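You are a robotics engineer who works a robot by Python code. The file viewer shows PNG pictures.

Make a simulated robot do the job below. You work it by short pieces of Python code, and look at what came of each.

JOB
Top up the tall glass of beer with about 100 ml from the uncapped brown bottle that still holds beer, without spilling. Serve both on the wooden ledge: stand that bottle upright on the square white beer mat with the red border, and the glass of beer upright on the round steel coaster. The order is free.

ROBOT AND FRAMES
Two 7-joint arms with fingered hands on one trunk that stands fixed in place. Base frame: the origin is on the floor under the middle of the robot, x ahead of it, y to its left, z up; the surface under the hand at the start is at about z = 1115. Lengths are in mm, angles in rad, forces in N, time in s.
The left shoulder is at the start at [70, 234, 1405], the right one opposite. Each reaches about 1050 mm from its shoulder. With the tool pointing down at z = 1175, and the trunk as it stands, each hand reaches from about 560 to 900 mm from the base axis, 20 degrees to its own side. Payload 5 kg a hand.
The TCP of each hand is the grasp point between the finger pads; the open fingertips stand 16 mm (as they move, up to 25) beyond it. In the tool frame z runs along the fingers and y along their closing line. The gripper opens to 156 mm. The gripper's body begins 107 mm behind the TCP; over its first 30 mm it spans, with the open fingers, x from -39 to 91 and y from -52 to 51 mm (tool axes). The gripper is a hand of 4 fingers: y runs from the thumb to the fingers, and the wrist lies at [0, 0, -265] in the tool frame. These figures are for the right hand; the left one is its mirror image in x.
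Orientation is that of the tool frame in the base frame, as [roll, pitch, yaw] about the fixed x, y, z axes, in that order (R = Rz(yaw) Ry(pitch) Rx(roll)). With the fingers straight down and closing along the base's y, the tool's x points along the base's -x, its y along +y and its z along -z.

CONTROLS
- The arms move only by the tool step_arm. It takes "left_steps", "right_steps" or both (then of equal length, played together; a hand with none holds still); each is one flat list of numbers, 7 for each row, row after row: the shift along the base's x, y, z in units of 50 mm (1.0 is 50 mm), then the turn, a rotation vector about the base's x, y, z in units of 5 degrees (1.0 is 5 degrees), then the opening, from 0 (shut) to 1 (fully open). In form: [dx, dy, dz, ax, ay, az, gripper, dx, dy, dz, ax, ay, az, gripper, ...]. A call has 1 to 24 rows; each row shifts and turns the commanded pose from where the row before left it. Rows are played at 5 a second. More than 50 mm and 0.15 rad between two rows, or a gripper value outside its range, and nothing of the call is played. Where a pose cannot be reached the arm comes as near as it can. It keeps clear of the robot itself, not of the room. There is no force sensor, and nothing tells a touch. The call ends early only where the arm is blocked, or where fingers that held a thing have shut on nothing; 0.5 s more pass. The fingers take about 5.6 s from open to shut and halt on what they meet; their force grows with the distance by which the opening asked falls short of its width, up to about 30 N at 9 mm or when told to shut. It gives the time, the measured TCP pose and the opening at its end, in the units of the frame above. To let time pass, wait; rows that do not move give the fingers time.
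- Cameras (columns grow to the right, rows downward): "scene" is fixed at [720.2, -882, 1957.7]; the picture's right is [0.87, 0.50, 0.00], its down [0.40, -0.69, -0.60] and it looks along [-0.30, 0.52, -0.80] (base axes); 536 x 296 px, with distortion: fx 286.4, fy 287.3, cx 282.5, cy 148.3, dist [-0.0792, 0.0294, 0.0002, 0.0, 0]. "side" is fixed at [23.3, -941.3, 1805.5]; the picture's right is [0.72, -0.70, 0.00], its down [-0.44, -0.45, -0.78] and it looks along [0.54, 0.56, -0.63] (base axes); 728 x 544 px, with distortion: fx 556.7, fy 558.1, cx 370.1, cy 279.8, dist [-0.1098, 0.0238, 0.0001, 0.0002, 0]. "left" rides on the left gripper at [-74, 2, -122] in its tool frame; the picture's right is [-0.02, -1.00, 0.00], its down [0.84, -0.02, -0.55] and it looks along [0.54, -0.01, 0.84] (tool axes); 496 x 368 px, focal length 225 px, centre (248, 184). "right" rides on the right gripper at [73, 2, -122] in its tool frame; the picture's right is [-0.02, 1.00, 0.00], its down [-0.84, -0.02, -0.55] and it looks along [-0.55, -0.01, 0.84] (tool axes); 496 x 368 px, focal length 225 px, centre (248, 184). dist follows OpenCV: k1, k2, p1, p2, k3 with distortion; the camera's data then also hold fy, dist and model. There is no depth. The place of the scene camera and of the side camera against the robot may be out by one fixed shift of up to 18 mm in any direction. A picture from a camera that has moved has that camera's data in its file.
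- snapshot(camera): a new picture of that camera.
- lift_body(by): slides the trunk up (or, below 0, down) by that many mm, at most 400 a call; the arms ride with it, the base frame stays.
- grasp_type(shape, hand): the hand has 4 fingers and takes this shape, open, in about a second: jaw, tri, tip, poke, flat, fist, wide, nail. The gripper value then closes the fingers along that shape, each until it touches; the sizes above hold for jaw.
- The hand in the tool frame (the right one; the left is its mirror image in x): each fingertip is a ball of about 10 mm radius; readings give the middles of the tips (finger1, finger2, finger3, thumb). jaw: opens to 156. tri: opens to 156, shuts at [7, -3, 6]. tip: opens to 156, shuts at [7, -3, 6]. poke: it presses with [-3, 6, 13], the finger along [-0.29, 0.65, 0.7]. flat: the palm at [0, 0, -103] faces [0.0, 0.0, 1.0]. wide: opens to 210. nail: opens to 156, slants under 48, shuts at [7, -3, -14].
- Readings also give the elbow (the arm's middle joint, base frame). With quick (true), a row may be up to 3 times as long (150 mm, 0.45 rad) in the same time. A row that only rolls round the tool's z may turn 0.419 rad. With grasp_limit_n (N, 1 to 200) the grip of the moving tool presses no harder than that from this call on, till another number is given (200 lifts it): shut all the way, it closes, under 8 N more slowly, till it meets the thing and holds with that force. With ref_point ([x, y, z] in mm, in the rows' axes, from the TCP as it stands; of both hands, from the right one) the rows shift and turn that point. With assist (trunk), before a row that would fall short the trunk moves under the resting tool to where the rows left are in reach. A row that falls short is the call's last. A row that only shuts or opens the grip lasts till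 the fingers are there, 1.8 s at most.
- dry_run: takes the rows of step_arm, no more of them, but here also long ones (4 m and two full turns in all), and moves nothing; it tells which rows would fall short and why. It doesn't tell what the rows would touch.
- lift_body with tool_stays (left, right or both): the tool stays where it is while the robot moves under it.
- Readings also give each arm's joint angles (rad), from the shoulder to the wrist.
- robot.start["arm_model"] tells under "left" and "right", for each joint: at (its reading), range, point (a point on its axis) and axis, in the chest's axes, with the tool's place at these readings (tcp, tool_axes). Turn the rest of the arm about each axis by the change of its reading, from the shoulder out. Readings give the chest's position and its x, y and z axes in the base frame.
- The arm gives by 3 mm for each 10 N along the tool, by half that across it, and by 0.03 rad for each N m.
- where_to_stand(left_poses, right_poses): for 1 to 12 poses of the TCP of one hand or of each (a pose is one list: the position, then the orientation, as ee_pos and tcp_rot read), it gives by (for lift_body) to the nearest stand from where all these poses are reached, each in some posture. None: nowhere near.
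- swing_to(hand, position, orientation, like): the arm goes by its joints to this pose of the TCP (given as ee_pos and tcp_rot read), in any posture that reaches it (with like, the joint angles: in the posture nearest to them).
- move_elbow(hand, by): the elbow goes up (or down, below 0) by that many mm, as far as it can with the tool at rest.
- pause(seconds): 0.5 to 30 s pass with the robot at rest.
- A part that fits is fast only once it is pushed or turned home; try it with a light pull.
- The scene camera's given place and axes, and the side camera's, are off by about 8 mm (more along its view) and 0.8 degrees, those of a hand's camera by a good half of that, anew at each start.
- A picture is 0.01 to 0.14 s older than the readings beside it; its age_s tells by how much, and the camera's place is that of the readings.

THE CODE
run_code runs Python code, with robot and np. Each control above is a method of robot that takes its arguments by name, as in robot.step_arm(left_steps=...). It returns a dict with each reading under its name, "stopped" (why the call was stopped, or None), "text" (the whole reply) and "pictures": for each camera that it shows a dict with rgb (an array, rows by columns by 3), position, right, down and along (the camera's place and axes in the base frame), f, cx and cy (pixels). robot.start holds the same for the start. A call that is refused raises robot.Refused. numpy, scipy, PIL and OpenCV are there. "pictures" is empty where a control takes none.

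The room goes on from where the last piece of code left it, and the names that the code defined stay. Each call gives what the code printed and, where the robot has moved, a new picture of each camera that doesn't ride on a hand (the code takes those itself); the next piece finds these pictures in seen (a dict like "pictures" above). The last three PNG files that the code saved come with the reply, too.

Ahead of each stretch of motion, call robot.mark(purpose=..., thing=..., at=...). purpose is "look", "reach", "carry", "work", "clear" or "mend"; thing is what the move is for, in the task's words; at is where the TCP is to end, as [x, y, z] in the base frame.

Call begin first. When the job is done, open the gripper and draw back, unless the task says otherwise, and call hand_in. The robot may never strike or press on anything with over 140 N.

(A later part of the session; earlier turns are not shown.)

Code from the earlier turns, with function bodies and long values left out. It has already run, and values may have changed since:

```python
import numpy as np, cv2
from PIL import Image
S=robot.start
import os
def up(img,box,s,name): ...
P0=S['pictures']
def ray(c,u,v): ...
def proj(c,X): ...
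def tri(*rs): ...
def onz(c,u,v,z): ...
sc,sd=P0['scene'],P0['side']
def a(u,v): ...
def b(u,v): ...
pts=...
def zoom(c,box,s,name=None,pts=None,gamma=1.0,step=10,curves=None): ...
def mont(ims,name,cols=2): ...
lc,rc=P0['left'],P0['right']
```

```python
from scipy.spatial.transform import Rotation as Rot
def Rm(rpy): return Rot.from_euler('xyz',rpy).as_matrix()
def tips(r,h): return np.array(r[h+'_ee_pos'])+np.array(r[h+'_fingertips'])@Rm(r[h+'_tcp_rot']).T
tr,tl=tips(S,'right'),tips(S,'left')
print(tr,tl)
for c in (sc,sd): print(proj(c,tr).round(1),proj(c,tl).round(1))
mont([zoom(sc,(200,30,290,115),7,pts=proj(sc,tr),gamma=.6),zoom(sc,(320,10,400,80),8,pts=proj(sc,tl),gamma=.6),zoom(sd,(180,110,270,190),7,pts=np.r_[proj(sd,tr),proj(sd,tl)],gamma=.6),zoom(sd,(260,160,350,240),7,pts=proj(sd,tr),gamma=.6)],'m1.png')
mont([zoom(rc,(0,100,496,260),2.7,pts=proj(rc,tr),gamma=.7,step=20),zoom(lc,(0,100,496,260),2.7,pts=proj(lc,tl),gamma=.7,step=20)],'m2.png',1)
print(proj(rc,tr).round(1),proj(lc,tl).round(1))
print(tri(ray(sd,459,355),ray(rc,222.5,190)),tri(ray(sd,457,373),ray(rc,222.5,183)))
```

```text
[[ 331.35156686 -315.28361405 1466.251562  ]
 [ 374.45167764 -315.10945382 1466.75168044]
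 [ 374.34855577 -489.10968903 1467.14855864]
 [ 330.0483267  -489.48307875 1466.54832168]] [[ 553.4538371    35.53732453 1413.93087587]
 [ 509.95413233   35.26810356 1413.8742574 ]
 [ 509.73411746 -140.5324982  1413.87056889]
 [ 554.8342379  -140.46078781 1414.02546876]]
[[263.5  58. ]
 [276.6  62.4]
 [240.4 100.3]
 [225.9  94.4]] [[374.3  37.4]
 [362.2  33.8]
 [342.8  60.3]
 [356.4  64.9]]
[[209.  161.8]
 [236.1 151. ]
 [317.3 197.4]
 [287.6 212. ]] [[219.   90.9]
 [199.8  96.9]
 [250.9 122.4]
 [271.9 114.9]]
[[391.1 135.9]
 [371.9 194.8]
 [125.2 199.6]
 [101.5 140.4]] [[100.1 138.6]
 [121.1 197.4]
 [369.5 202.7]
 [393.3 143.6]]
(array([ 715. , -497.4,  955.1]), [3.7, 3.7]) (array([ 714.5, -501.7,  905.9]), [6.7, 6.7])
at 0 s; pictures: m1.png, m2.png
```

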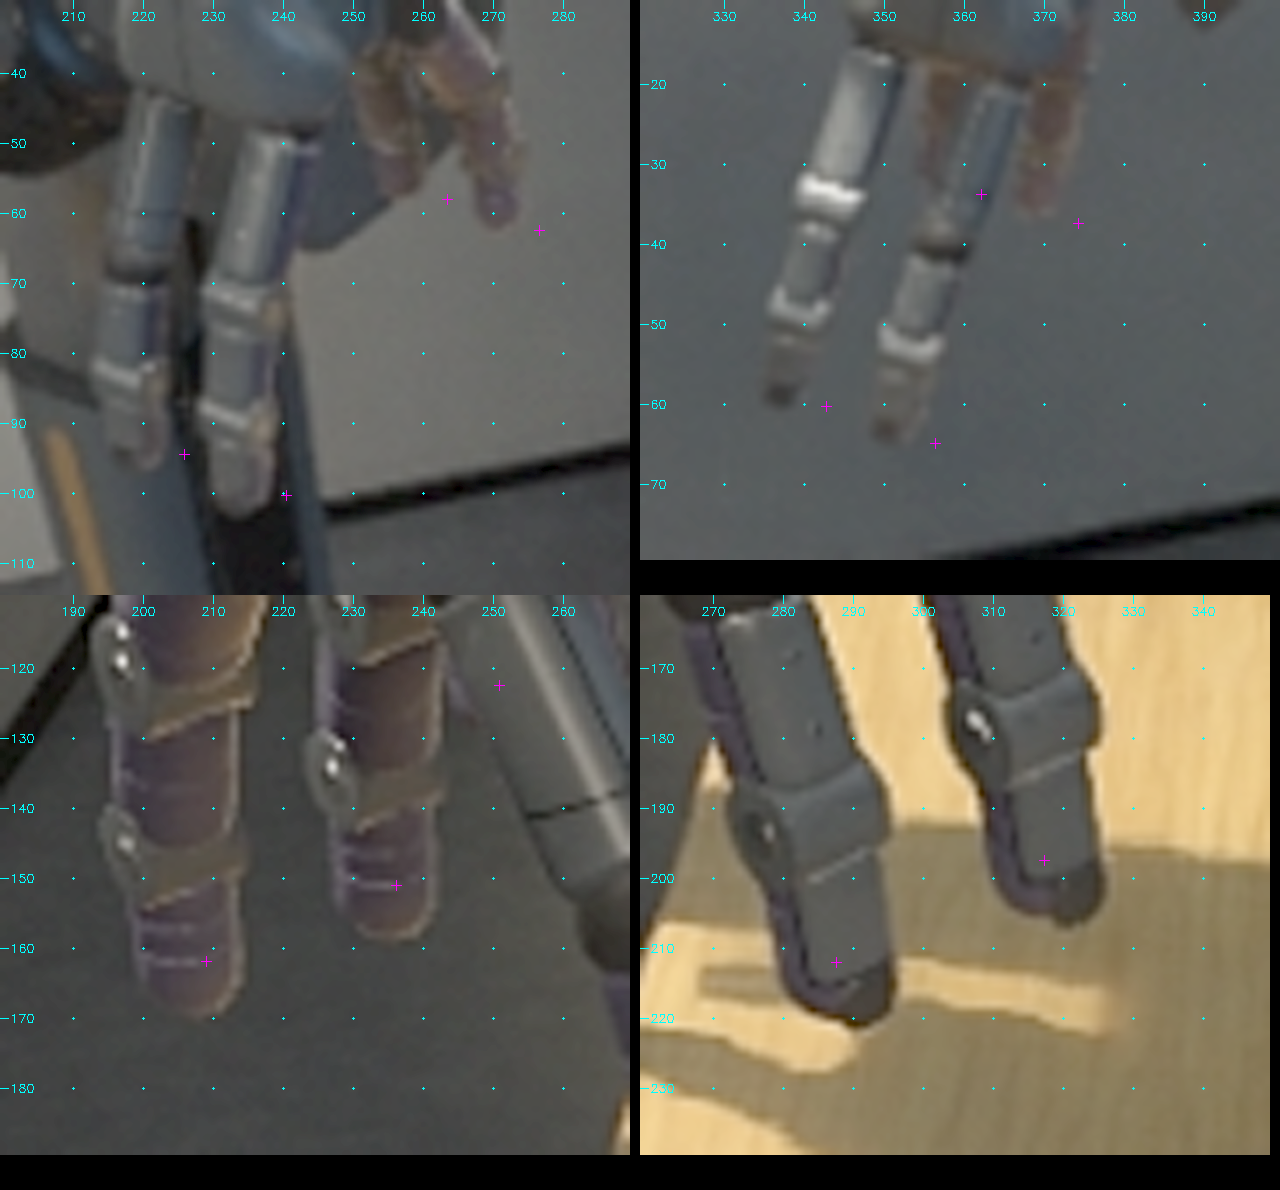

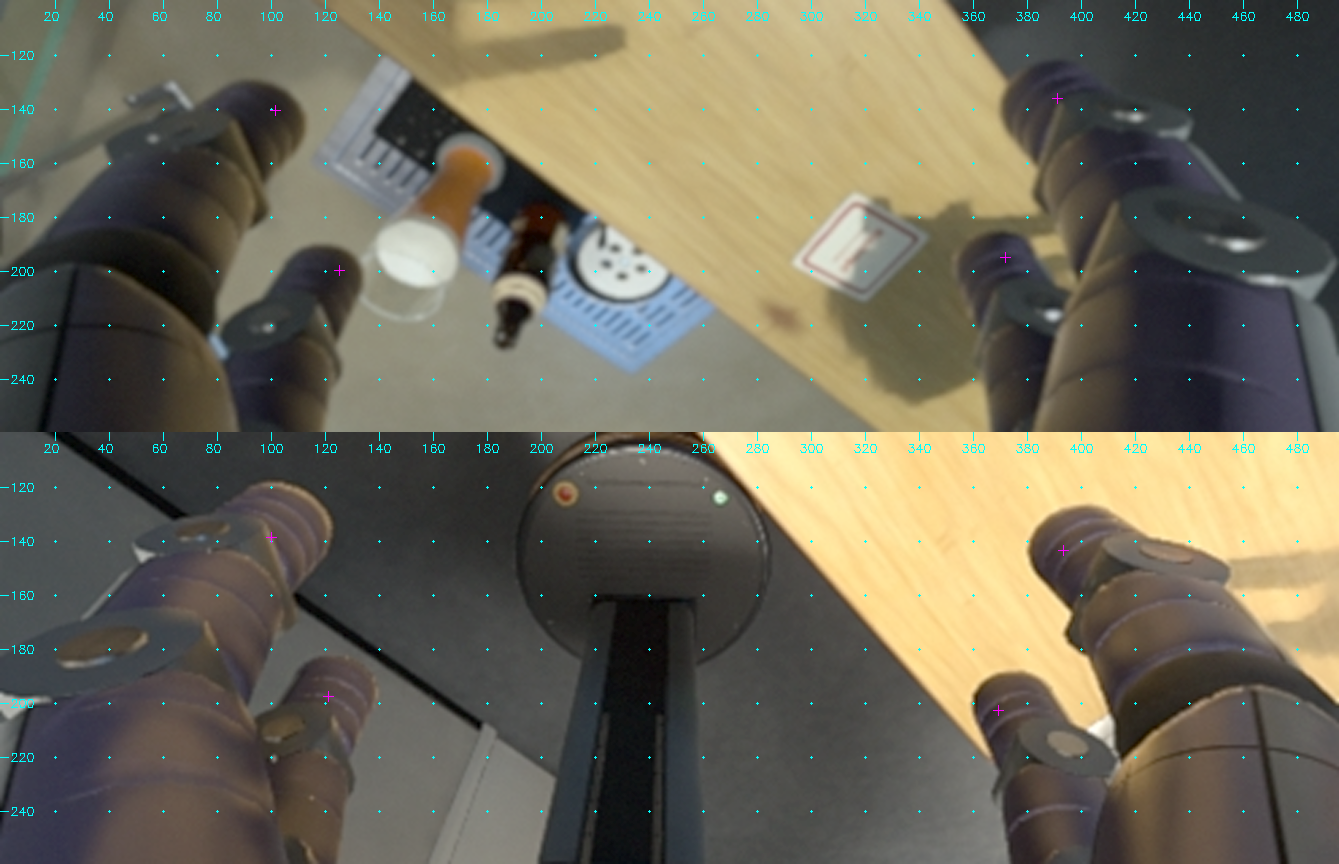

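```python
from scipy.optimize import least_squares
def corr(c,p):
    # p: shift (cam axes), rotvec (cam axes)
    M=np.c_[c['right'],c['down'],c['along']]
    U,_,Vt=np.linalg.svd(M);M=U@Vt
    M2=M@Rot.from_rotvec(p[3:6]).as_matrix()
    d=dict(c);d['position']=np.array(c['position'])+M@p[:3];d['right'],d['down'],d['along']=M2.T
    return d
CN=['scene','side','right','left']
views={'sc':('scene',sc),'sd':('side',sd),'r0':('right',rc),'l0':('left',lc)}
obs={'mA':{'sd':(309.2,245.7),'sc':(346.7,133.2),'r0':(343.8,187.3),'l0':(317.5,40)},
'mB':{'sd':(351.6,240.2),'sc':(362,150.5),'r0':(319.7,212)},
'mC':{'sd':(360.3,266),'sc':(341.7,161.6),'r0':(292.7,197.2),'l0':(404.8,20.3)},
'mD':{'sd':(314,272),'sc':(326.3,142.6),'r0':(316.6,170.7),'l0':(357,76)},
't1':{'sc':(239,244.7),'sd':(422.3,515.7)},'t3':{'sc':(409.6,277.7),'sd':(524.7,304.2),'r0':(233.5,238.3)},
't2':{'sd':(585.3,513.7),'r0':(115,159)},'rin':{'sc':(351.6,248.6),'sd':(468.5,350.5),'r0':(231,196.5)},
'b1':{'sc':(251,251.3),'sd':(443.5,497)},'b2':{'sd':(529,496.5),'r0':(137.5,149.5)},'b3':{'sc':(321.5,231.5),'sd':(432.5,377.5)},
'knot':{'sc':(359.5,170.5),'sd':(385.5,253),'r0':(289.5,217)},
'red':{'sd':(158,484.5),'r0':(366.5,11.3),'l0':(209,122.5)},'led':{'r0':(296,13.3),'l0':(266.5,123.7)},
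'btop':{'sc':(330.3,243),'sd':(502.7,309.3),'r0':(186,225.5)}}
known=[('sc',tr[0],(257,54.5),.8),('sc',tr[1],(270.3,59),.8),('sc',tr[2],(234.3,99),.8),('sc',tr[3],(218.7,92.8),.8),
('sc',tl[0],(369,34),.8),('sc',tl[2],(337.3,57.5),.8),('sc',tl[3],(350.7,62),.8),
('sd',tr[0],(206.5,162.3),1),('sd',tr[1],(234.5,151.5),1),('sd',tr[2],(317.5,198),1),('sd',tr[3],(287.5,212.7),1),
('r0',tr[0],(388,139),2),('r0',tr[1],(368,199),2),('r0',tr[2],(119,204),2),('r0',tr[3],(95,146),2),
('l0',tl[0],(104,135),2),('l0',tl[1],(124.5,196),2),('l0',tl[2],(375,202),2),('l0',tl[3],(399,144),2)]
level=[['mA','mB','mC','mD'],['t1','t2','t3'],['b1','b2','b3']]
def BA(verbose=True):
    global CP,PT
    names=list(obs)
    X0=np.array([tri(*[ray(views[v][1],*uv) for v,uv in obs[n].items()])[0] for n in names])
    def res(x,show=False):
        cp={n:x[6*i:6*i+6] for i,n in enumerate(CN)}
        X=dict(zip(names,x[24:].reshape(-1,3)))
        V={k:corr(c,cp[n]) for k,(n,c) in views.items()}
        r=[]
        for n in names:
            for v,uv in obs[n].items():
                e=proj(V[v],X[n])[0]-uv;r+=list(e/.6)
                if show and np.linalg.norm(e)>1: print('  res',n,v,e.round(1))
        for v,P,uv,s in known:
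            e=proj(V[v],P)[0]-uv;r+=list(e/s)
            if show and np.linalg.norm(e)>1.5*s: print('  res known',v,uv,e.round(1))
        for n in CN:
            st,sr=(10,.01) if n in('scene','side') else (3,.006)
            r+=list(cp[n][:3]/st)+list(cp[n][3:]/sr)
        for g in level:
            z=np.array([X[n][2] for n in g]);r+=list((z-z.mean())/.3)
        return np.array(r)
    o=least_squares(res,np.r_[np.zeros(24),X0.ravel()],x_scale='jac',loss='soft_l1',f_scale=2)
    res(o.x,verbose)
    CP={n:o.x[6*i:6*i+6] for i,n in enumerate(CN)};PT=dict(zip(names,o.x[24:].reshape(-1,3)))
    sdv=np.sqrt(np.diag(np.linalg.inv(o.jac.T@o.jac)))[24:].reshape(-1,3)
    if verbose:
        for n in CN: print(n,CP[n][:3].round(1),np.degrees(CP[n][3:]).round(2))
        for n,s in zip(names,sdv): print(n,PT[n].round(1),s.round(1))
BA()
SC,SD,RC,LC=corr(sc,CP['scene']),corr(sd,CP['side']),corr(rc,CP['right']),corr(lc,CP['left'])
mont([zoom(sc,(188,135,243,182),12),zoom(sd,(205,400,315,495),6),zoom(rc,(140,0,240,60),6)],'m1.png')
```

```text
res b2 r0 [-0.1 -1.1]
scene [ 4.2 -2.9  6.4] [-0.58  0.69  0.76]
side [-4.1  0.7  6.9] [0.18 0.3  0.25]
right [ 2.2 -2.5  1.3] [ 0.05  0.27 -0.05]
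left [-2.5  0.5  1.1] [-0.1  -0.14 -0.22]
mA [ 604.5 -157.8 1115.5] [1.5 1.5 2.1]
mB [ 683.2 -206.7 1115.5] [2.  1.9 2.1]
mC [ 633.4 -285.7 1115.5] [1.6 1.5 2.1]
mD [ 554.3 -235.1 1115.5] [1.5 1.5 2.1]
t1 [ 420.  -659.5  896.1] [2.2 2.7 4.4]
t3 [1011.8 -472.7  896.2] [4.5 2.9 4.4]
t2 [ 621.  -860.7  896.1] [3.2 3.4 4.4]
rin [ 791.2 -470.1  892. ] [3.5 2.6 4.9]
b1 [ 472.5 -661.9  897.1] [2.4 2.7 4.2]
b2 [ 580.9 -770.4  897.1] [3.  3.  4.2]
b3 [ 668.5 -466.9  897.2] [2.9 2.7 4.2]
knot [ 703.7 -288.1 1113. ] [2.4 2.2 3.1]
red [186.2 170.1 255.3] [ 4.2  7.1 13.2]
led [ 186.7 -162.7  249.9] [ 5.   4.9 20. ]
btop [ 713.4 -574.7 1132.2] [2.6 2.  3.1]
at 0 s; pictures: m1.png
```

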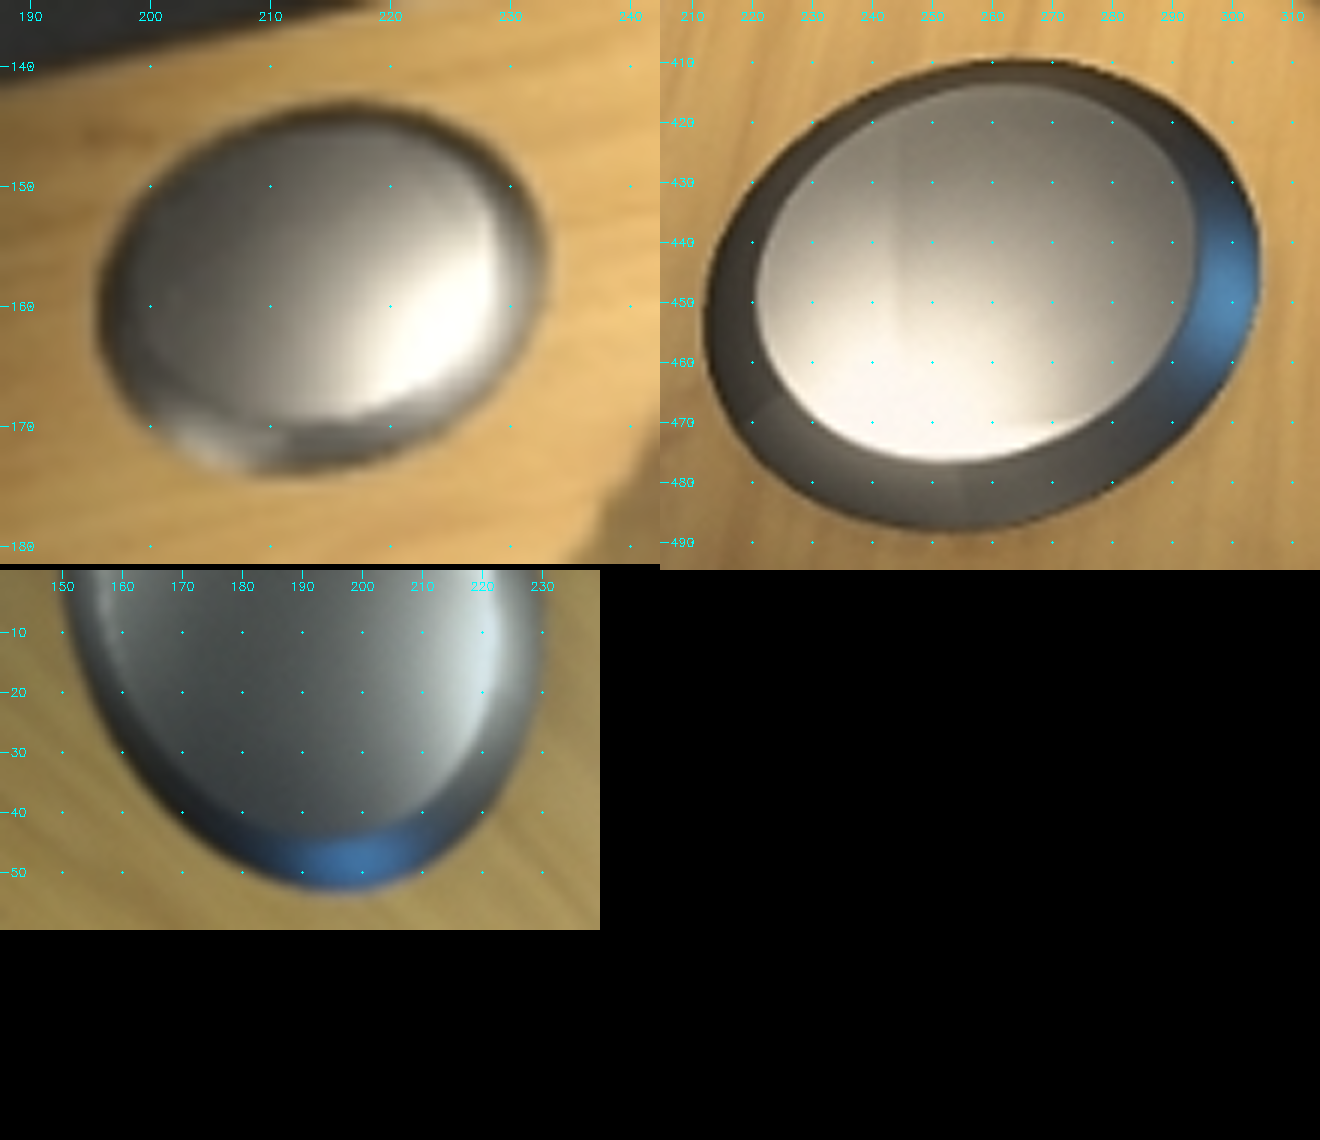

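```python
def fitcirc(data,x0,fix=None):
    def res(p):
        p=p.copy()
        if fix:
            for k,v in fix.items(): p[k]=v
        r=[]
        for c,uvs in data:
            for uv in uvs:
                o,d=ray(c,*uv);X=o+d*(p[2]-o[2])/d[2]
                r.append(np.hypot(*(X[:2]-p[:2]))-p[3])
        return np.array(r)
    o=least_squares(res,np.array(x0,float));p=o.x.copy()
    if fix:
        for k,v in fix.items(): p[k]=v
    return p.round(1),round(float(np.std(o.fun)),2)
print('coaster outer',fitcirc([(SD,[(211.7,452),(220,477),(254,488.5),(280,482),(304.6,444),(290,416.3),(263,409.3),(230,420)]),(SC,[(195.4,160),(216,142.8),(233.3,156),(212,174.3),(200,149.3),(228,146.6),(228,168)]),(RC,[(151.7,10),(160,32),(180,49.3),(196,53.5),(220,42),(230.5,12)])],[230,-500,1115,60]))
print('coaster top',fitcirc([(SD,[(220.6,449),(230,469.5),(252,476.6),(280,467),(294,440),(285,420),(262,413.4),(240,419)]),(RC,[(157.8,10),(170,33.5),(193,44.3),(210,39.5),(223.5,10)]),(SC,[(229,156),(213,169.3),(216,145)])],[230,-500,1120,50]))
print('rim',fitcirc([(SD,[(487.5,346),(490,338.5),(507,331.4),(520,333.7),(530,340.5),(536.3,352),(530,363),(515,366.5),(500,363)]),(SC,[(289,234),(304.3,247),(275.6,247),(280,237.5),(300,238.5)]),(RC,[(150,218),(140,215.7),(134,209),(160,215.3),(164,208)])],[620,-655,1155,42]))
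print('foam top',fitcirc([(SD,[(483.3,368),(490,356.5),(504,352.5),(520,356.8),(530.5,372),(524,384),(511,388.3),(500,386),(490,379.5)]),(SC,[(289,240.5),(302.5,251),(277,251),(290,262.3)]),(RC,[(139,192),(151,181),(169,196),(157,205.7),(145,201.5),(164,186.5)])],[620,-655,1115,42]))
print('foot',fitcirc([(SD,[(469.5,438),(472,446),(480,454),(493,457.7),(505,453.7),(511.3,442)]),(SC,[(277,270),(280,278),(288,281.7),(296,278),(299.3,270)]),(RC,[(161,160),(165,151.7),(173,148.8),(182,153),(186.3,161)])],[620,-655,900,38]))
print('ledge inner',[onz(SD,u,v,1114) for u,v in [(393,76),(407.5,295),(412,380),(417,470),(421,528)]],[onz(SC,u,v,1114) for u,v in[(139,239.5),(240,212),(535,134)]],[onz(RC,u,v,1114) for u,v in[(150,126),(220,178.5),(280,224.5)]])
print('ledge outer',[onz(SD,u,v,1114) for u,v in [(304.5,75.5),(164,543)]],[onz(SC,u,v,1114) for u,v in[(139,153.3),(535,69)]])
print('bottle top',fitcirc([(SD,[(495.6,309),(503,304.2),(510.2,310),(498,305.5),(508,305.8)])],[713,-574,1132,13],{2:1132}))
print('mat',np.mean([PT[k] for k in level[0]],0))
print('other', onz(SD,711,459,896),onz(SD,650,535,896),onz(RC,60,135,896),tri(ray(SD,711,459),ray(RC,63,131)))
```

```text
coaster outer (array([ 233.6, -491. , 1115.9,   67.4]), 0.83)
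coaster top (array([ 234.2, -490.3, 1123.1,   53.3]), 0.97)
rim (array([ 622.2, -650.9, 1155.1,   39.3]), 0.8)
foam top (array([ 620.2, -650.9, 1107.1,   38.2]), 2.81)
foot (array([ 621.3, -652.1,  910.3,   40.5]), 1.28)
ledge inner [array([1508.7,  458. , 1114. ]), array([ 636.5, -411.9, 1114. ]), array([ 486.9, -559.3, 1114. ]), array([ 370.3, -675. , 1114. ]), array([ 310.6, -735.8, 1114. ])] [array([ 211. , -841.9, 1114. ]), array([ 427.4, -616.9, 1114. ]), array([1267.6,  212.5, 1114. ])] [array([ 435.1, -611.6, 1114. ]), array([ 571.9, -471.7, 1114. ]), array([ 730.5, -313.2, 1114. ])]
ledge outer [array([1282.1,  692.7, 1114. ]), array([  59.8, -524.3, 1114. ])] [array([ -22.9, -609.9, 1114. ]), array([1267.9,  677.6, 1114. ])]
bottle top (array([ 714.9, -573.2, 1132. ,   13.2]), 0.57)
mat [ 618.86657055 -221.32113447 1115.51931495]
other [ 891.4 -984.9  896. ] [ 663.9 -963.6  896. ] [  529.8 -1006.4   896. ] (array([ 534.7, -913.4, 1122.6]), [114.7, 114.7])
at 0 s; pictures: none, as the robot has not moved
```

```python
def circ(c,ctr,r,n=48,R=np.eye(3)):
    t=np.linspace(0,2*np.pi,n+1);return proj(c,np.array(ctr)+np.c_[r*np.cos(t),r*np.sin(t),0*t]@R.T)
def sil(c,base,prof,R=np.eye(3)):
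    prof=np.array(prof,float);hs=np.linspace(prof[0,0],prof[-1,0],80);rs=np.interp(hs,*prof.T);dr=np.gradient(rs,hs)
    e=R.T@(c['position']-base);D=np.hypot(*e[:2]);a0=np.arctan2(e[1],e[0])
    ca=np.clip((rs+dr*(e[2]-hs))/D,-1,1);out=[]
    for s in(1,-1):
        an=a0+s*np.arccos(ca);out.append(proj(c,base+np.c_[rs*np.cos(an),rs*np.sin(an),hs]@R.T))
    out+= [circ(c,base+R[:,2]*hs[0],rs[0],R=R),circ(c,base+R[:,2]*hs[-1],rs[-1],R=R)]
    return out
G0=np.array([622,-651.3,898.]);B0=np.array([714.3,-574,898.])
gprof=[(0,38),(15,39),(25,32),(50,27),(80,27.5),(120,32),(160,38),(200,41.5),(230,41.5),(257,39.5)]
bprof=[(0,34),(5,35.3),(135,35.3),(150,33),(170,26),(190,18),(210,13.5),(234,13)]
ims=[]
for c,box,s in((SD,(455,295,550,465),7),(RC,(125,140,220,238),7)):
    ims.append(zoom(c,box,s,gamma=.55,step=0));ims.append(zoom(c,box,s,gamma=.55,curves=sil(c,G0,gprof)+sil(c,B0,bprof)))
mont(ims[:2],'m1.png');
c=SC;box=(262,222,357,292)
mont(ims[2:]+[zoom(c,box,7,gamma=.55,step=0),zoom(c,box,7,gamma=.55,curves=sil(c,G0,gprof)+sil(c,B0,bprof))],'m2.png')
mont([zoom(SD,(600,440,728,544),5,gamma=.7),zoom(RC,(0,20,128,200),5,gamma=.7)],'m3.png')
print('wall',[onz(SC,u,v,0) for u,v in[(0,156),(127,129),(250,104),(535,49)]])
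```

```text
wall [array([-2080.4,  -887.8,     0. ]), array([-1309. ,  -117.7,     0. ]), array([-492.9,  685.3,    0. ]), array([1994.7, 3174.7,    0. ])]
at 0 s; pictures: m1.png, m2.png, m3.png
```

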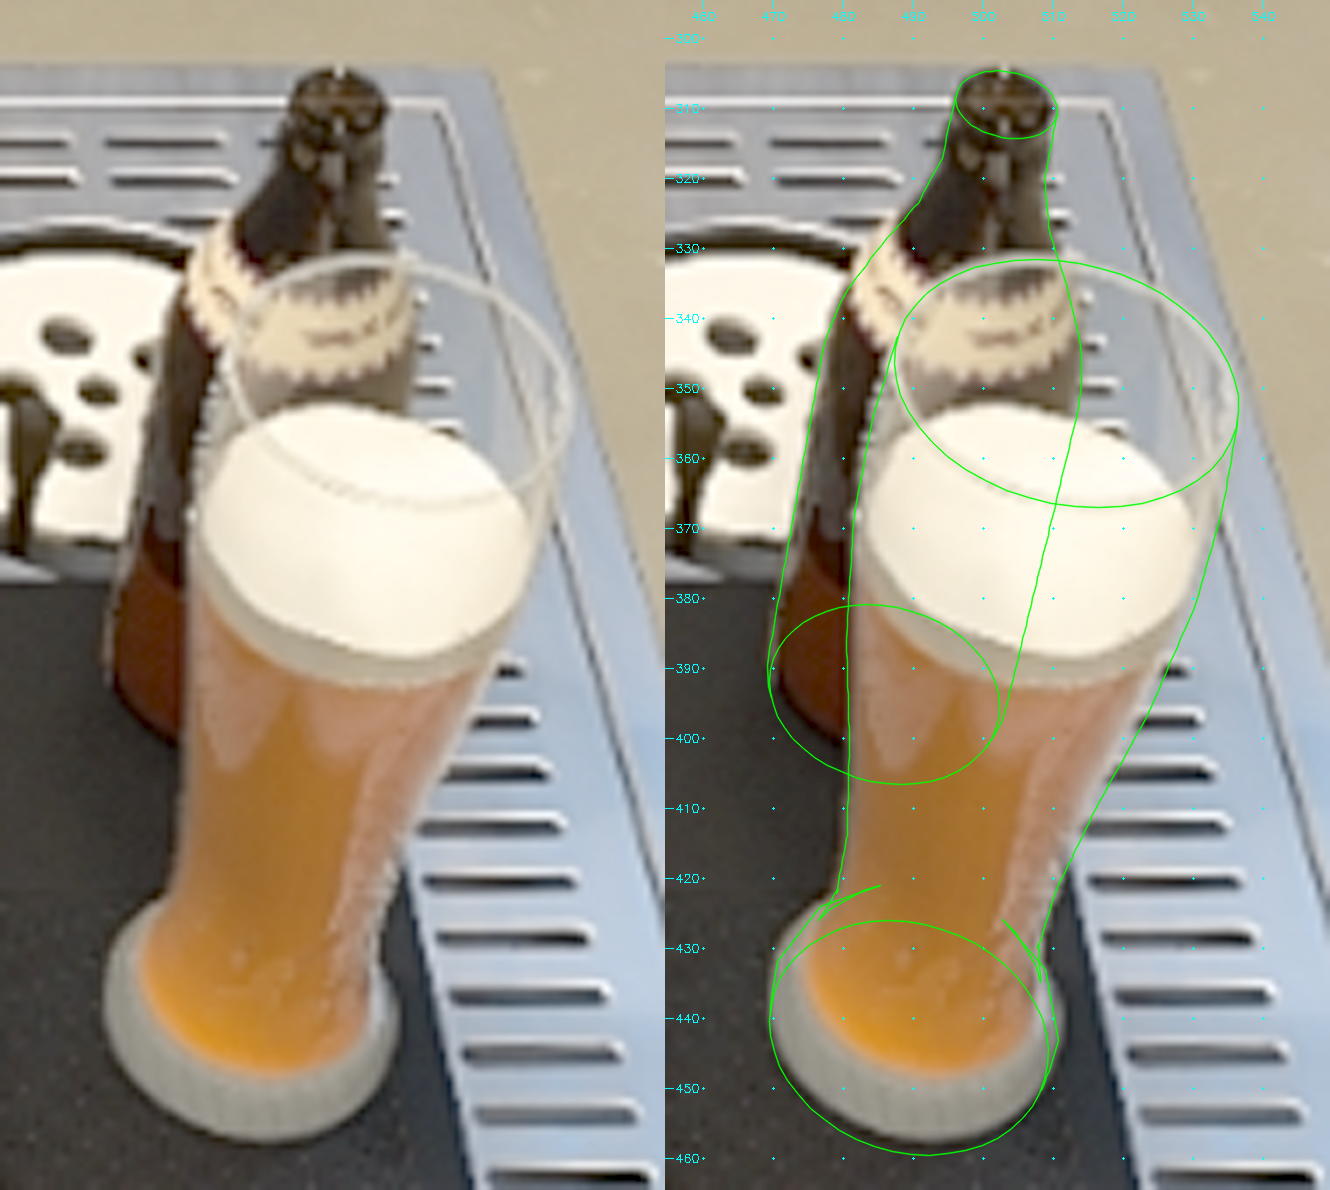

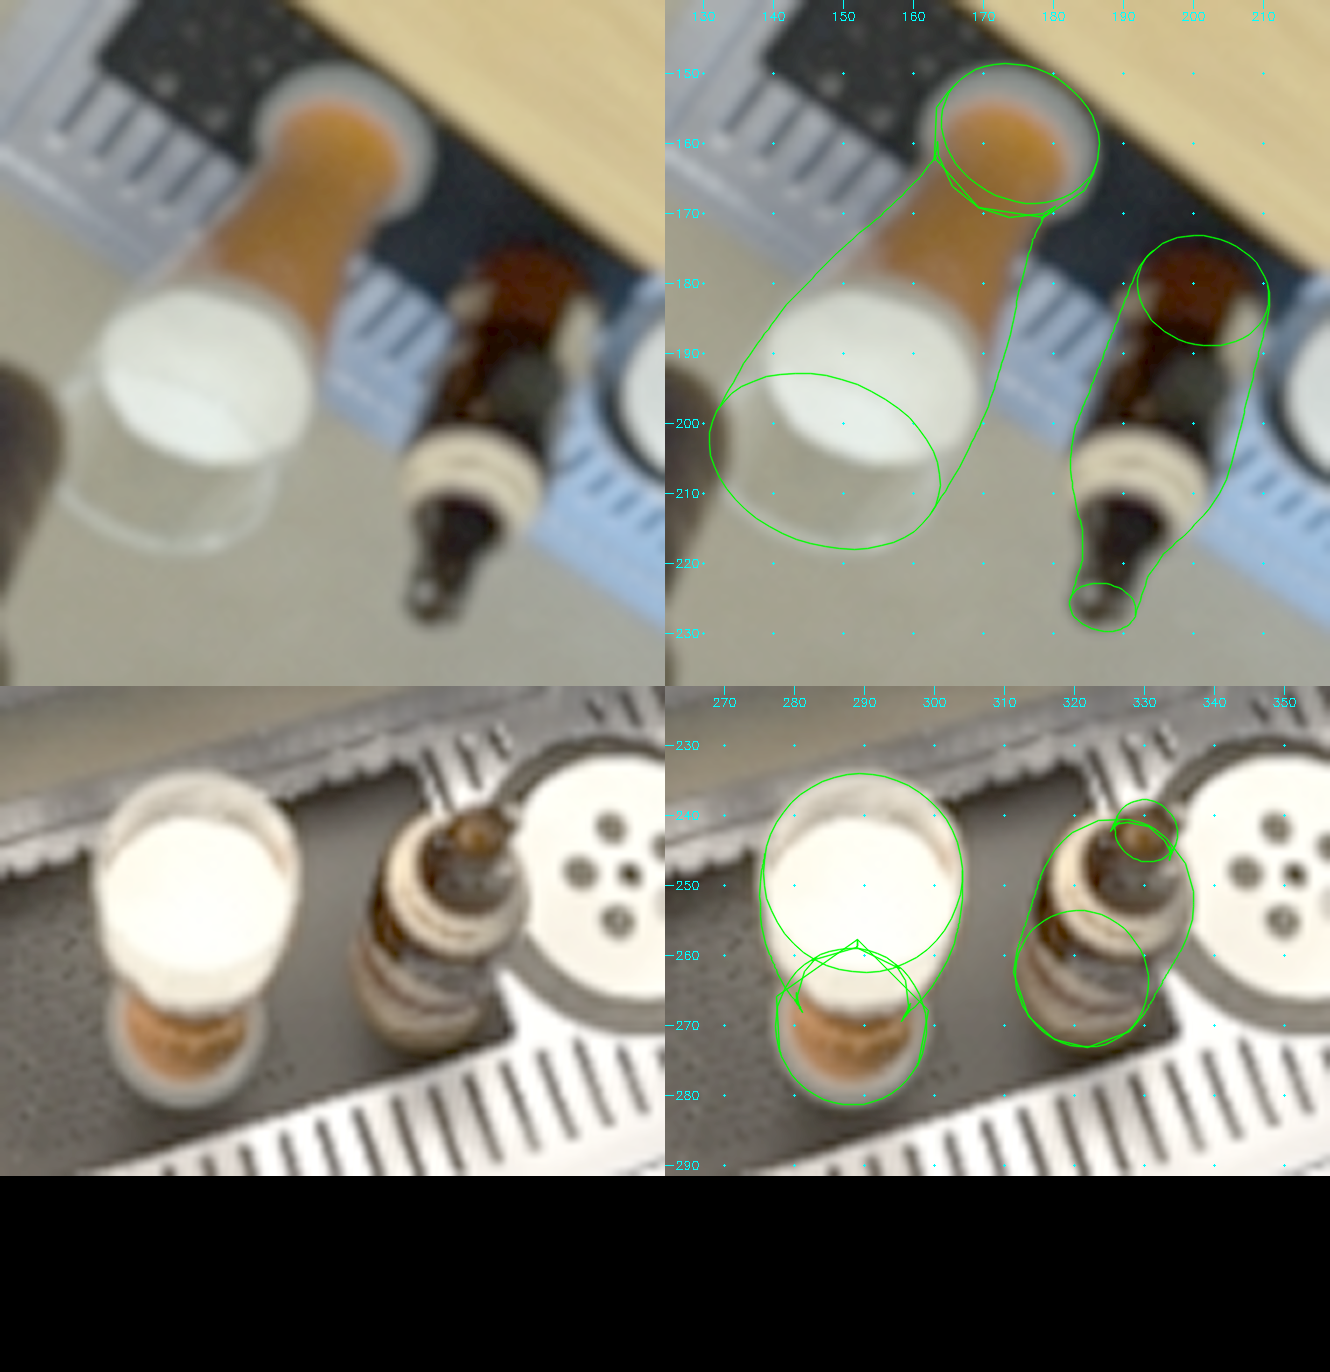

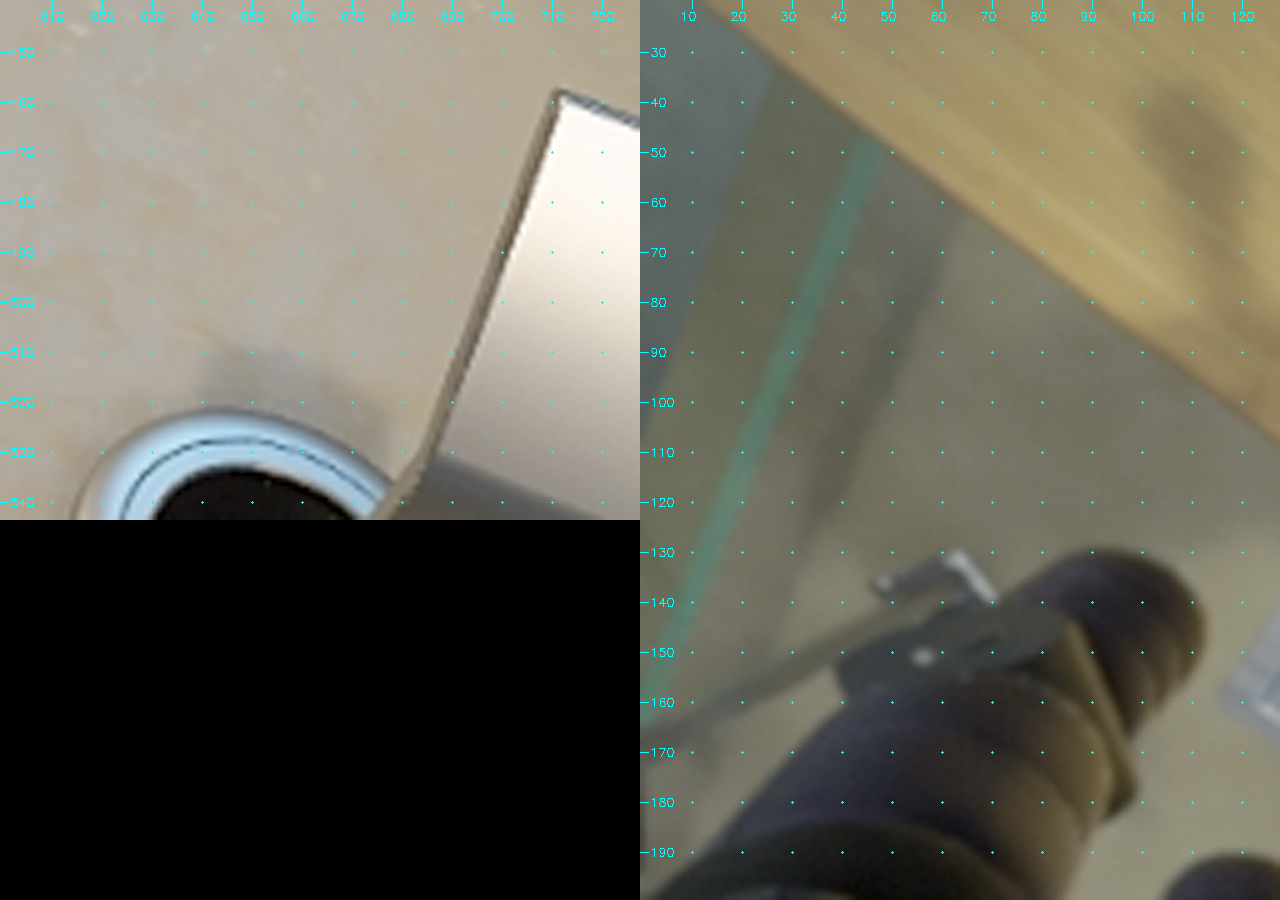

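```python
AM=S['arm_model']['right'];q0=np.array(AM['at']);RNG=np.array(AM['range'])
def FK(q,chest=np.array(S['chest position']),AM=AM):
    R=np.eye(3);t=np.zeros(3);P=[];A=[]
    for i in range(7):
        p=np.array(AM['point'][i]);ax=np.array(AM['axis'][i]);ax=ax/np.linalg.norm(ax)
        P.append(R@p+t+chest);A.append(R@ax)
        Ri=Rot.from_rotvec(ax*(q[i]-AM['at'][i])).as_matrix()
        t=t+R@(p-Ri@p);R=R@Ri
    return R@np.array(AM['tcp'])+t+chest,R@np.array(AM['tool_axes']).T,np.array(P),np.array(A)
def IK(p,R,q,chest=np.array(S['chest position']),it=100):
    q=np.array(q,float)
    for _ in range(it):
        t,Rt,P,A=FK(q,chest)
        e=np.r_[(p-t)/300,Rot.from_matrix(R@Rt.T).as_rotvec()]
        if np.linalg.norm(e)<1e-4:break
        J=np.r_[np.cross(A,t-P).T/300,A.T]
        dq=J.T@np.linalg.solve(J@J.T+1e-3*np.eye(6),e);dq*=min(1,.2/np.abs(dq).max())
        q=np.clip(q+dq,RNG[:,0]+.02,RNG[:,1]-.02)
    return q,np.linalg.norm(e)
def uw(p): p=np.array(p,float);return np.stack([(p[...,0]+p[...,1])*.70711,(p[...,0]-p[...,1])*.70711,p[...,2]],-1)
def Rside(yaw,th,camup=True):
    y,t=np.radians([yaw,th]);h=np.array([np.cos(y),np.sin(y),0]);z=h*np.cos(t)-np.array([0,0,np.sin(t)])
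    x=h*np.sin(t)+np.array([0,0,np.cos(t)])
    if not camup:x=-x
    return np.c_[x,np.cross(z,x),z]
def rpy(R): return Rot.from_matrix(R).as_euler('xyz')
def row(p0,R0,p1,R1,g): return list((np.array(p1)-p0)/50)+list(np.degrees(Rot.from_matrix(R1@R0.T).as_rotvec())/5)+[g]
t,Rt,P,A=FK(q0);print(np.linalg.norm(P[3]-P[1]),np.linalg.norm(P[5]-P[3]))
p0=np.array(S['right_ee_pos']);R0=Rm(S['right_tcp_rot'])
for cu in(True,False):
    R1=Rside(25,30,cu);print(cu,np.degrees(Rot.from_matrix(R1@R0.T).magnitude()))
    r=robot.dry_run(right_steps=row(p0,R0,[540,-690,1250],R1,1)+row(np.array([540,-690,1250]),R1,[622,-651,1040],R1,1))
    print({k:v for k,v in r.items() if k!='pictures'})
```

```text
352.9992776196575 425.34980898079647
True 158.34679484512736
{'stopped': None, 'text': 'every row is in reach\nright fingertips at the last pose, as now bent (base frame): [[674.0, -722.0, 1057.0], [654.0, -732.0, 1019.0], [580.0, -574.0, 1019.0], [600.0, -565.0, 1057.0]]', 'every row is in reach': '', 'right fingertips at the last pose, as now bent (base frame)': [[674.0, -722.0, 1057.0], [654.0, -732.0, 1019.0], [580.0, -574.0, 1019.0], [600.0, -565.0, 1057.0]]}
False 64.55456461791628
{'stopped': None, 'text': 'every row is in reach\nright fingertips at the last pose, as now bent (base frame): [[580.0, -574.0, 1019.0], [600.0, -565.0, 1057.0], [673.0, -723.0, 1057.0], [654.0, -732.0, 1019.0]]', 'every row is in reach': '', 'right fingertips at the last pose, as now bent (base frame)': [[580.0, -574.0, 1019.0], [600.0, -565.0, 1057.0], [673.0, -723.0, 1057.0], [654.0, -732.0, 1019.0]]}
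at 0 s; pictures: scene, side
```

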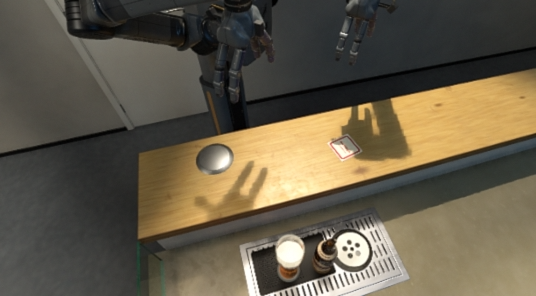

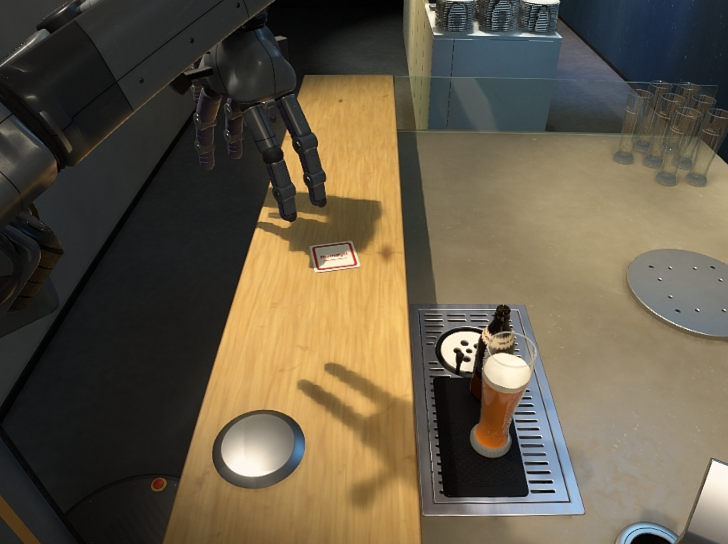

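```python
def dbox(P,lo,hi):
    Q=uw(P);d=np.maximum(np.maximum(np.array(lo)-Q,Q-np.array(hi)),0);return np.linalg.norm(d,axis=-1)
def dledge(P): return dbox(P,[-450,413,0],[1400,743,1115])
def dscreen(P): return dbox(P,[-450,700,0],[-420,1700,1120])
def seg(a,b,n=30): return np.linspace(a,b,n)
def elbow(sh,wr,sw,L1=353,L2=425.3):
    d=wr-sh;D=np.linalg.norm(d);n=d/D
    if D>L1+L2: return None
    a=(L1**2-L2**2+D*D)/(2*D);r=np.sqrt(L1**2-a*a)
    upv=np.array([0,0,1.])-n*n[2];upv/=np.linalg.norm(upv);out=np.cross(n,upv)
    return sh+a*n+r*(np.cos(sw)*upv+np.sin(sw)*out)
sh=np.array([71.6,-233.8,1405])
for nm,p in(('glass',np.array([622,-651,1045.])),('bottle',np.array([714,-574,995.]))):
  for yaw in(25,35,45):
    for th in(10,20,25,30,35):
        R=Rside(yaw,th,False);wr=p-265*R[:,2]
        o=[]
        for sw in(0,30,60,90,120):
            e=elbow(sh,wr,np.radians(sw))
            o.append(None if e is None else int(dledge(seg(e,wr)).min()))
        print(nm,yaw,th,'D',int(np.linalg.norm(wr-sh)),'wrist',uw(wr).round(),'hand',int(dledge(seg(p,wr)).min()),'fore',o)
print(FK(q0)[2].round())
up(P0['side']['rgb'],(0,0,364,300),3.5,'side.png')
P=FK(q0)[2]
zoom(SC,(40,0,300,110),5,'m1.png',pts=proj(SC,P),gamma=.6)
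zoom(SD,(0,0,364,300),3.5,'side.png',pts=proj(SD,np.r_[P,seg(P[4],P[5],8)]),gamma=.6,step=20)
```

```text
glass 25 10 D 689 wrist [-266.  811. 1091.] hand 67 fore [39, 34, 22, 6, 0]
glass 25 20 D 671 wrist [-255.  815. 1136.] hand 74 fore [69, 66, 58, 45, 31]
glass 25 25 D 664 wrist [-246.  818. 1157.] hand 85 fore [84, 83, 77, 65, 50]
glass 25 30 D 658 wrist [-236.  822. 1178.] hand 99 fore [100, 99, 95, 84, 68]
glass 25 35 D 653 wrist [-224.  826. 1197.] hand 110 fore [116, 116, 113, 102, 85]
glass 35 10 D 730 wrist [-278.  855. 1091.] hand 111 fore [61, 55, 41, 24, 7]
glass 35 20 D 711 wrist [-266.  857. 1136.] hand 115 fore [94, 89, 77, 59, 41]
glass 35 25 D 703 wrist [-257.  858. 1157.] hand 122 fore [110, 106, 95, 78, 58]
glass 35 30 D 695 wrist [-247.  860. 1178.] hand 130 fore [126, 122, 112, 95, 74]
glass 35 35 D 689 wrist [-234.  862. 1197.] hand 135 fore [141, 138, 129, 112, 90]
glass 45 10 D 771 wrist [-281.  900. 1091.] hand 157 fore [62, 59, 51, 42, 32]
glass 45 20 D 751 wrist [-270.  900. 1136.] hand 157 fore [107, 102, 90, 74, 57]
glass 45 25 D 742 wrist [-261.  900. 1157.] hand 157 fore [126, 121, 108, 90, 71]
glass 45 30 D 733 wrist [-250.  900. 1178.] hand 157 fore [143, 138, 125, 106, 85]
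glass 45 35 D 725 wrist [-238.  900. 1197.] hand 157 fore [159, 154, 141, 121, 99]
bottle 25 10 D 707 wrist [-146.  821. 1041.] hand 78 fore [19, 14, 0, 0, 0]
bottle 25 20 D 688 wrist [-135.  826. 1086.] hand 82 fore [47, 43, 31, 13, 0]
bottle 25 25 D 681 wrist [-127.  829. 1107.] hand 85 fore [62, 59, 48, 29, 10]
bottle 25 30 D 675 wrist [-117.  832. 1128.] hand 90 fore [77, 74, 65, 48, 28]
bottle 25 35 D 672 wrist [-105.  837. 1147.] hand 98 fore [92, 90, 82, 65, 45]
bottle 35 10 D 745 wrist [-158.  865. 1041.] hand 122 fore [33, 27, 13, 0, 0]
bottle 35 20 D 726 wrist [-146.  868. 1086.] hand 124 fore [67, 62, 48, 27, 6]
bottle 35 25 D 718 wrist [-138.  869. 1107.] hand 126 fore [83, 78, 65, 44, 22]
bottle 35 30 D 711 wrist [-127.  871. 1128.] hand 128 fore [98, 94, 81, 61, 38]
bottle 35 35 D 705 wrist [-115.  873. 1147.] hand 133 fore [113, 109, 98, 77, 53]
bottle 45 10 D 785 wrist [-162.  911. 1041.] hand 167 fore [None, None, None, None, None]
bottle 45 20 D 765 wrist [-150.  911. 1086.] hand 167 fore [70, 66, 56, 43, 29]
bottle 45 25 D 756 wrist [-141.  911. 1107.] hand 167 fore [91, 86, 75, 58, 41]
bottle 45 30 D 748 wrist [-131.  911. 1128.] hand 167 fore [109, 104, 92, 73, 53]
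bottle 45 35 D 741 wrist [-118.  911. 1147.] hand 167 fore [125, 121, 108, 88, 66]
[[  72. -157. 1405.]
 [  72. -234. 1405.]
 [  33. -318. 1456.]
 [ -29. -516. 1592.]
 [  96. -518. 1653.]
 [ 354. -402. 1739.]
 [ 354. -402. 1684.]]
at 0 s; pictures: m1.png, side.png
```

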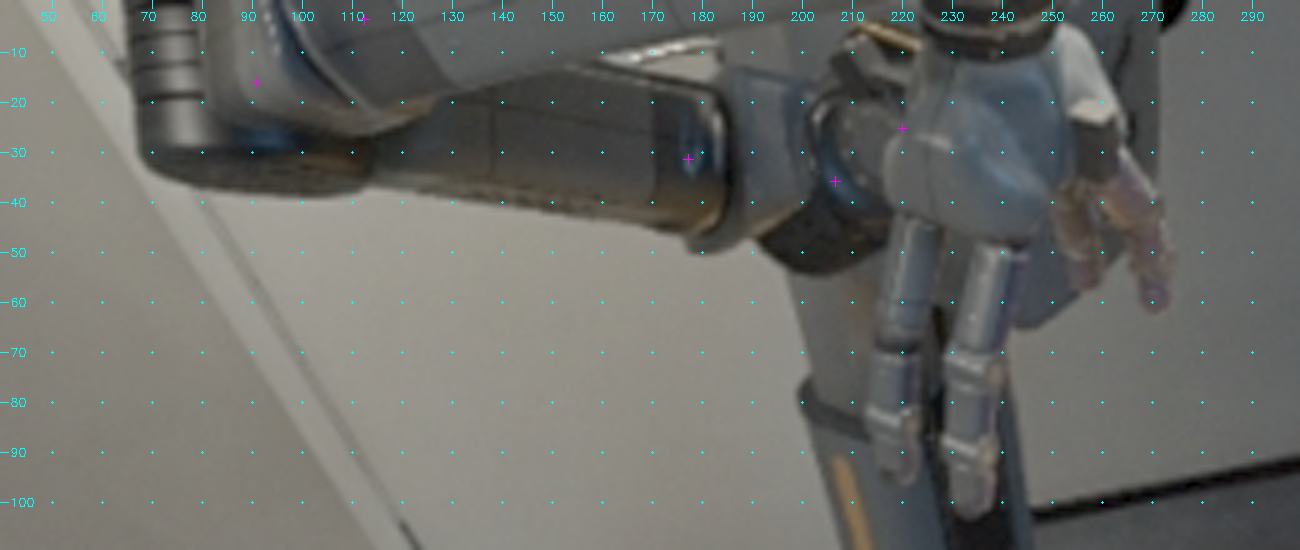

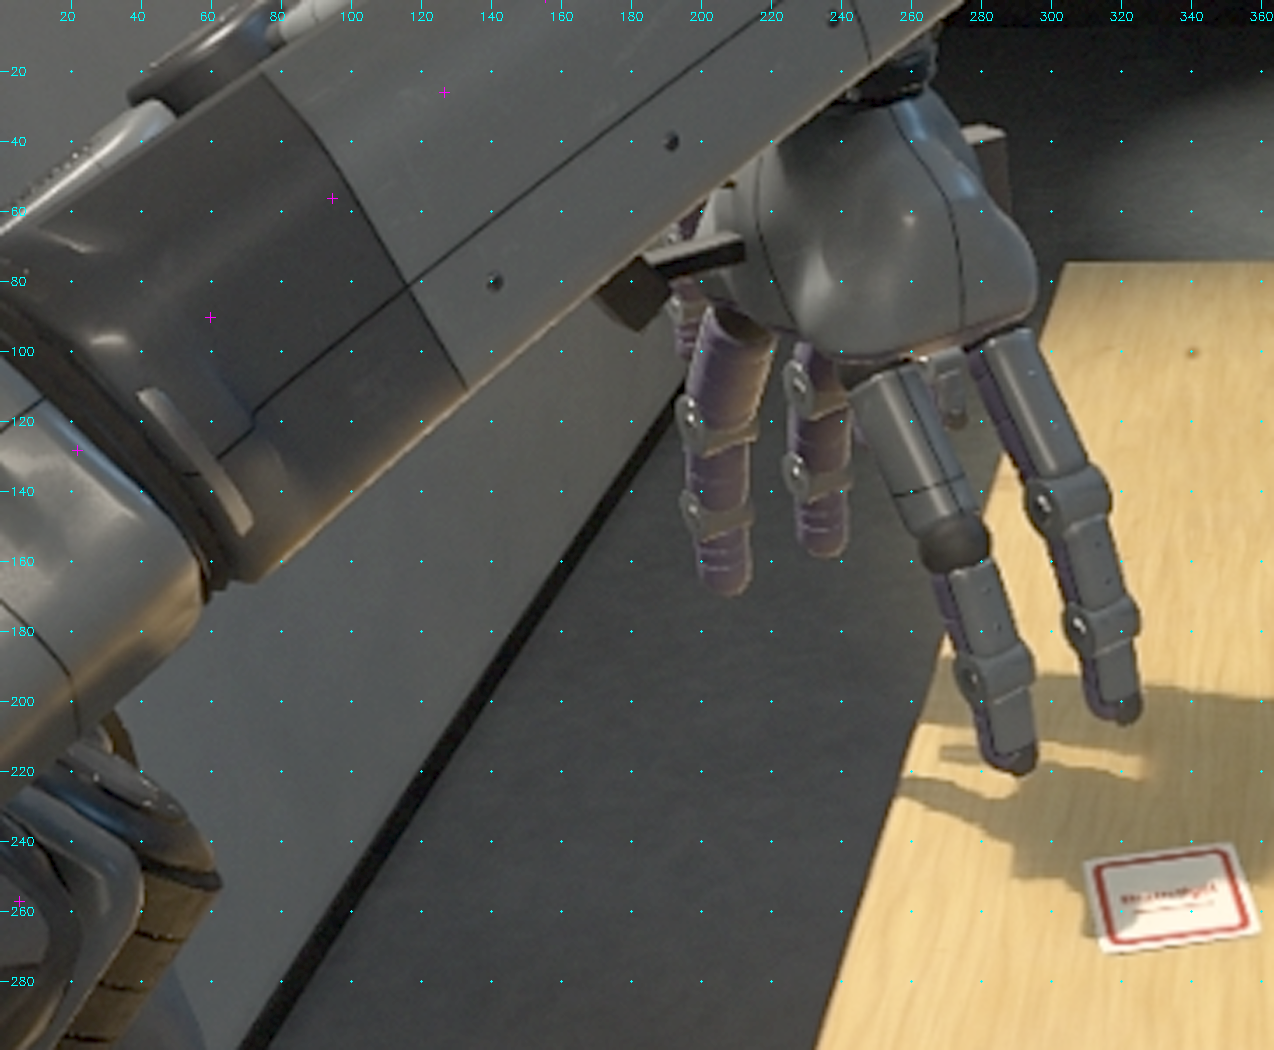

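```python
p=np.array([714,-574,1012.])
for yaw in(-85,-95,-100,-105,-110,-115):
    for th in(30,35,40,45):
        R=Rside(yaw,th,False);wr=p-271*R[:,2]
        s=''
        for dz in(-40,0,50):
            o=[];sh2=sh+[0,0,dz]
            for sw in(0,45,90):
                e=elbow(sh2,wr,np.radians(sw))
                o.append(None if e is None else int(dledge(seg(e,wr)).min()))
            s+=f' | dz{dz} D{int(np.linalg.norm(wr-sh2))} {o}'
        print(yaw,th,'wr',uw(wr).round(),'hand',int(dledge(seg(p,wr)).min()),'cam',int(dledge(p+R@[91,0,-143])),s)
print(tri(ray(SC,235,1),(np.array([352.5,-402.3,0]),np.array([0,0,1.]))))
zoom(SC,(190,0,410,110),6,'m1.png',gamma=.6)
```

```text
-85 30 wr [ 250.  731. 1148.] hand 18 cam 38  | dz-40 D667 [32, 32, 32] | dz0 D681 [32, 32, 32] | dz50 D701 [32, 32, 32]
-85 35 wr [ 242.  741. 1167.] hand 37 cam 38  | dz-40 D664 [52, 52, 52] | dz0 D677 [52, 52, 52] | dz50 D696 [52, 52, 52]
-85 40 wr [ 232.  752. 1186.] hand 54 cam 39  | dz-40 D662 [71, 71, 71] | dz0 D674 [71, 71, 71] | dz50 D692 [71, 71, 71]
-85 45 wr [ 222.  764. 1204.] hand 70 cam 41  | dz-40 D663 [91, 91, 91] | dz0 D674 [91, 91, 91] | dz50 D690 [91, 91, 91]
-95 30 wr [ 279.  760. 1148.] hand 35 cam 58  | dz-40 D705 [36, 36, 36] | dz0 D719 [36, 36, 36] | dz50 D738 [36, 36, 36]
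-95 35 wr [ 269.  768. 1167.] hand 53 cam 58  | dz-40 D700 [58, 58, 58] | dz0 D713 [58, 58, 58] | dz50 D731 [58, 58, 58]
-95 40 wr [ 258.  777. 1186.] hand 70 cam 59  | dz-40 D697 [79, 79, 79] | dz0 D708 [79, 79, 79] | dz50 D725 [79, 79, 79]
-95 45 wr [ 246.  788. 1204.] hand 85 cam 61  | dz-40 D694 [99, 99, 98] | dz0 D705 [99, 99, 99] | dz50 D721 [99, 99, 99]
-100 30 wr [ 291.  776. 1148.] hand 46 cam 70  | dz-40 D725 [46, 46, 44] | dz0 D738 [46, 46, 44] | dz50 D757 [46, 46, 45]
-100 35 wr [ 281.  783. 1167.] hand 64 cam 70  | dz-40 D719 [66, 66, 64] | dz0 D731 [66, 66, 65] | dz50 D749 [66, 66, 66]
-100 40 wr [ 269.  792. 1186.] hand 80 cam 71  | dz-40 D714 [86, 86, 84] | dz0 D725 [86, 86, 85] | dz50 D742 [86, 86, 86]
-100 45 wr [ 256.  801. 1204.] hand 94 cam 72  | dz-40 D711 [105, 105, 103] | dz0 D721 [105, 105, 104] | dz50 D736 [105, 105, 105]
-105 30 wr [ 302.  793. 1148.] hand 59 cam 83  | dz-40 D744 [56, 56, 51] | dz0 D757 [56, 56, 52] | dz50 D775 [54, 54, 53]
-105 35 wr [ 291.  800. 1167.] hand 76 cam 83  | dz-40 D738 [76, 76, 70] | dz0 D749 [76, 76, 72] | dz50 D767 [75, 75, 73]
-105 40 wr [ 279.  807. 1186.] hand 91 cam 83  | dz-40 D732 [95, 95, 89] | dz0 D742 [95, 95, 91] | dz50 D759 [95, 95, 92]
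-105 45 wr [ 265.  815. 1204.] hand 104 cam 85  | dz-40 D727 [114, 113, 107] | dz0 D737 [114, 114, 109] | dz50 D752 [114, 114, 111]
-110 30 wr [ 312.  812. 1148.] hand 75 cam 96  | dz-40 D764 [63, 63, 56] | dz0 D776 [60, 60, 57] | dz50 D794 [None, None, None]
-110 35 wr [ 300.  817. 1167.] hand 90 cam 96  | dz-40 D756 [83, 83, 75] | dz0 D767 [83, 82, 77] | dz50 D784 [None, None, None]
-110 40 wr [ 287.  823. 1186.] hand 103 cam 96  | dz-40 D749 [103, 102, 93] | dz0 D760 [103, 102, 96] | dz50 D776 [100, 100, 98]
-110 45 wr [ 273.  830. 1204.] hand 114 cam 97  | dz-40 D743 [121, 120, 110] | dz0 D753 [121, 121, 114] | dz50 D768 [120, 120, 116]
-115 30 wr [ 320.  830. 1148.] hand 93 cam 109  | dz-40 D783 [None, None, None] | dz0 D795 [None, None, None] | dz50 D812 [None, None, None]
-115 35 wr [ 308.  835. 1167.] hand 105 cam 109  | dz-40 D774 [84, 83, 79] | dz0 D785 [None, None, None] | dz50 D802 [None, None, None]
-115 40 wr [ 294.  840. 1186.] hand 116 cam 110  | dz-40 D766 [106, 105, 97] | dz0 D777 [102, 102, 100] | dz50 D792 [None, None, None]
-115 45 wr [ 279.  845. 1204.] hand 125 cam 111  | dz-40 D759 [125, 124, 113] | dz0 D769 [125, 124, 117] | dz50 D783 [None, None, None]
(array([ 350.7, -403.7, 1664.1]), [2.3, 2.3])
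at 0 s; pictures: m1.png
```

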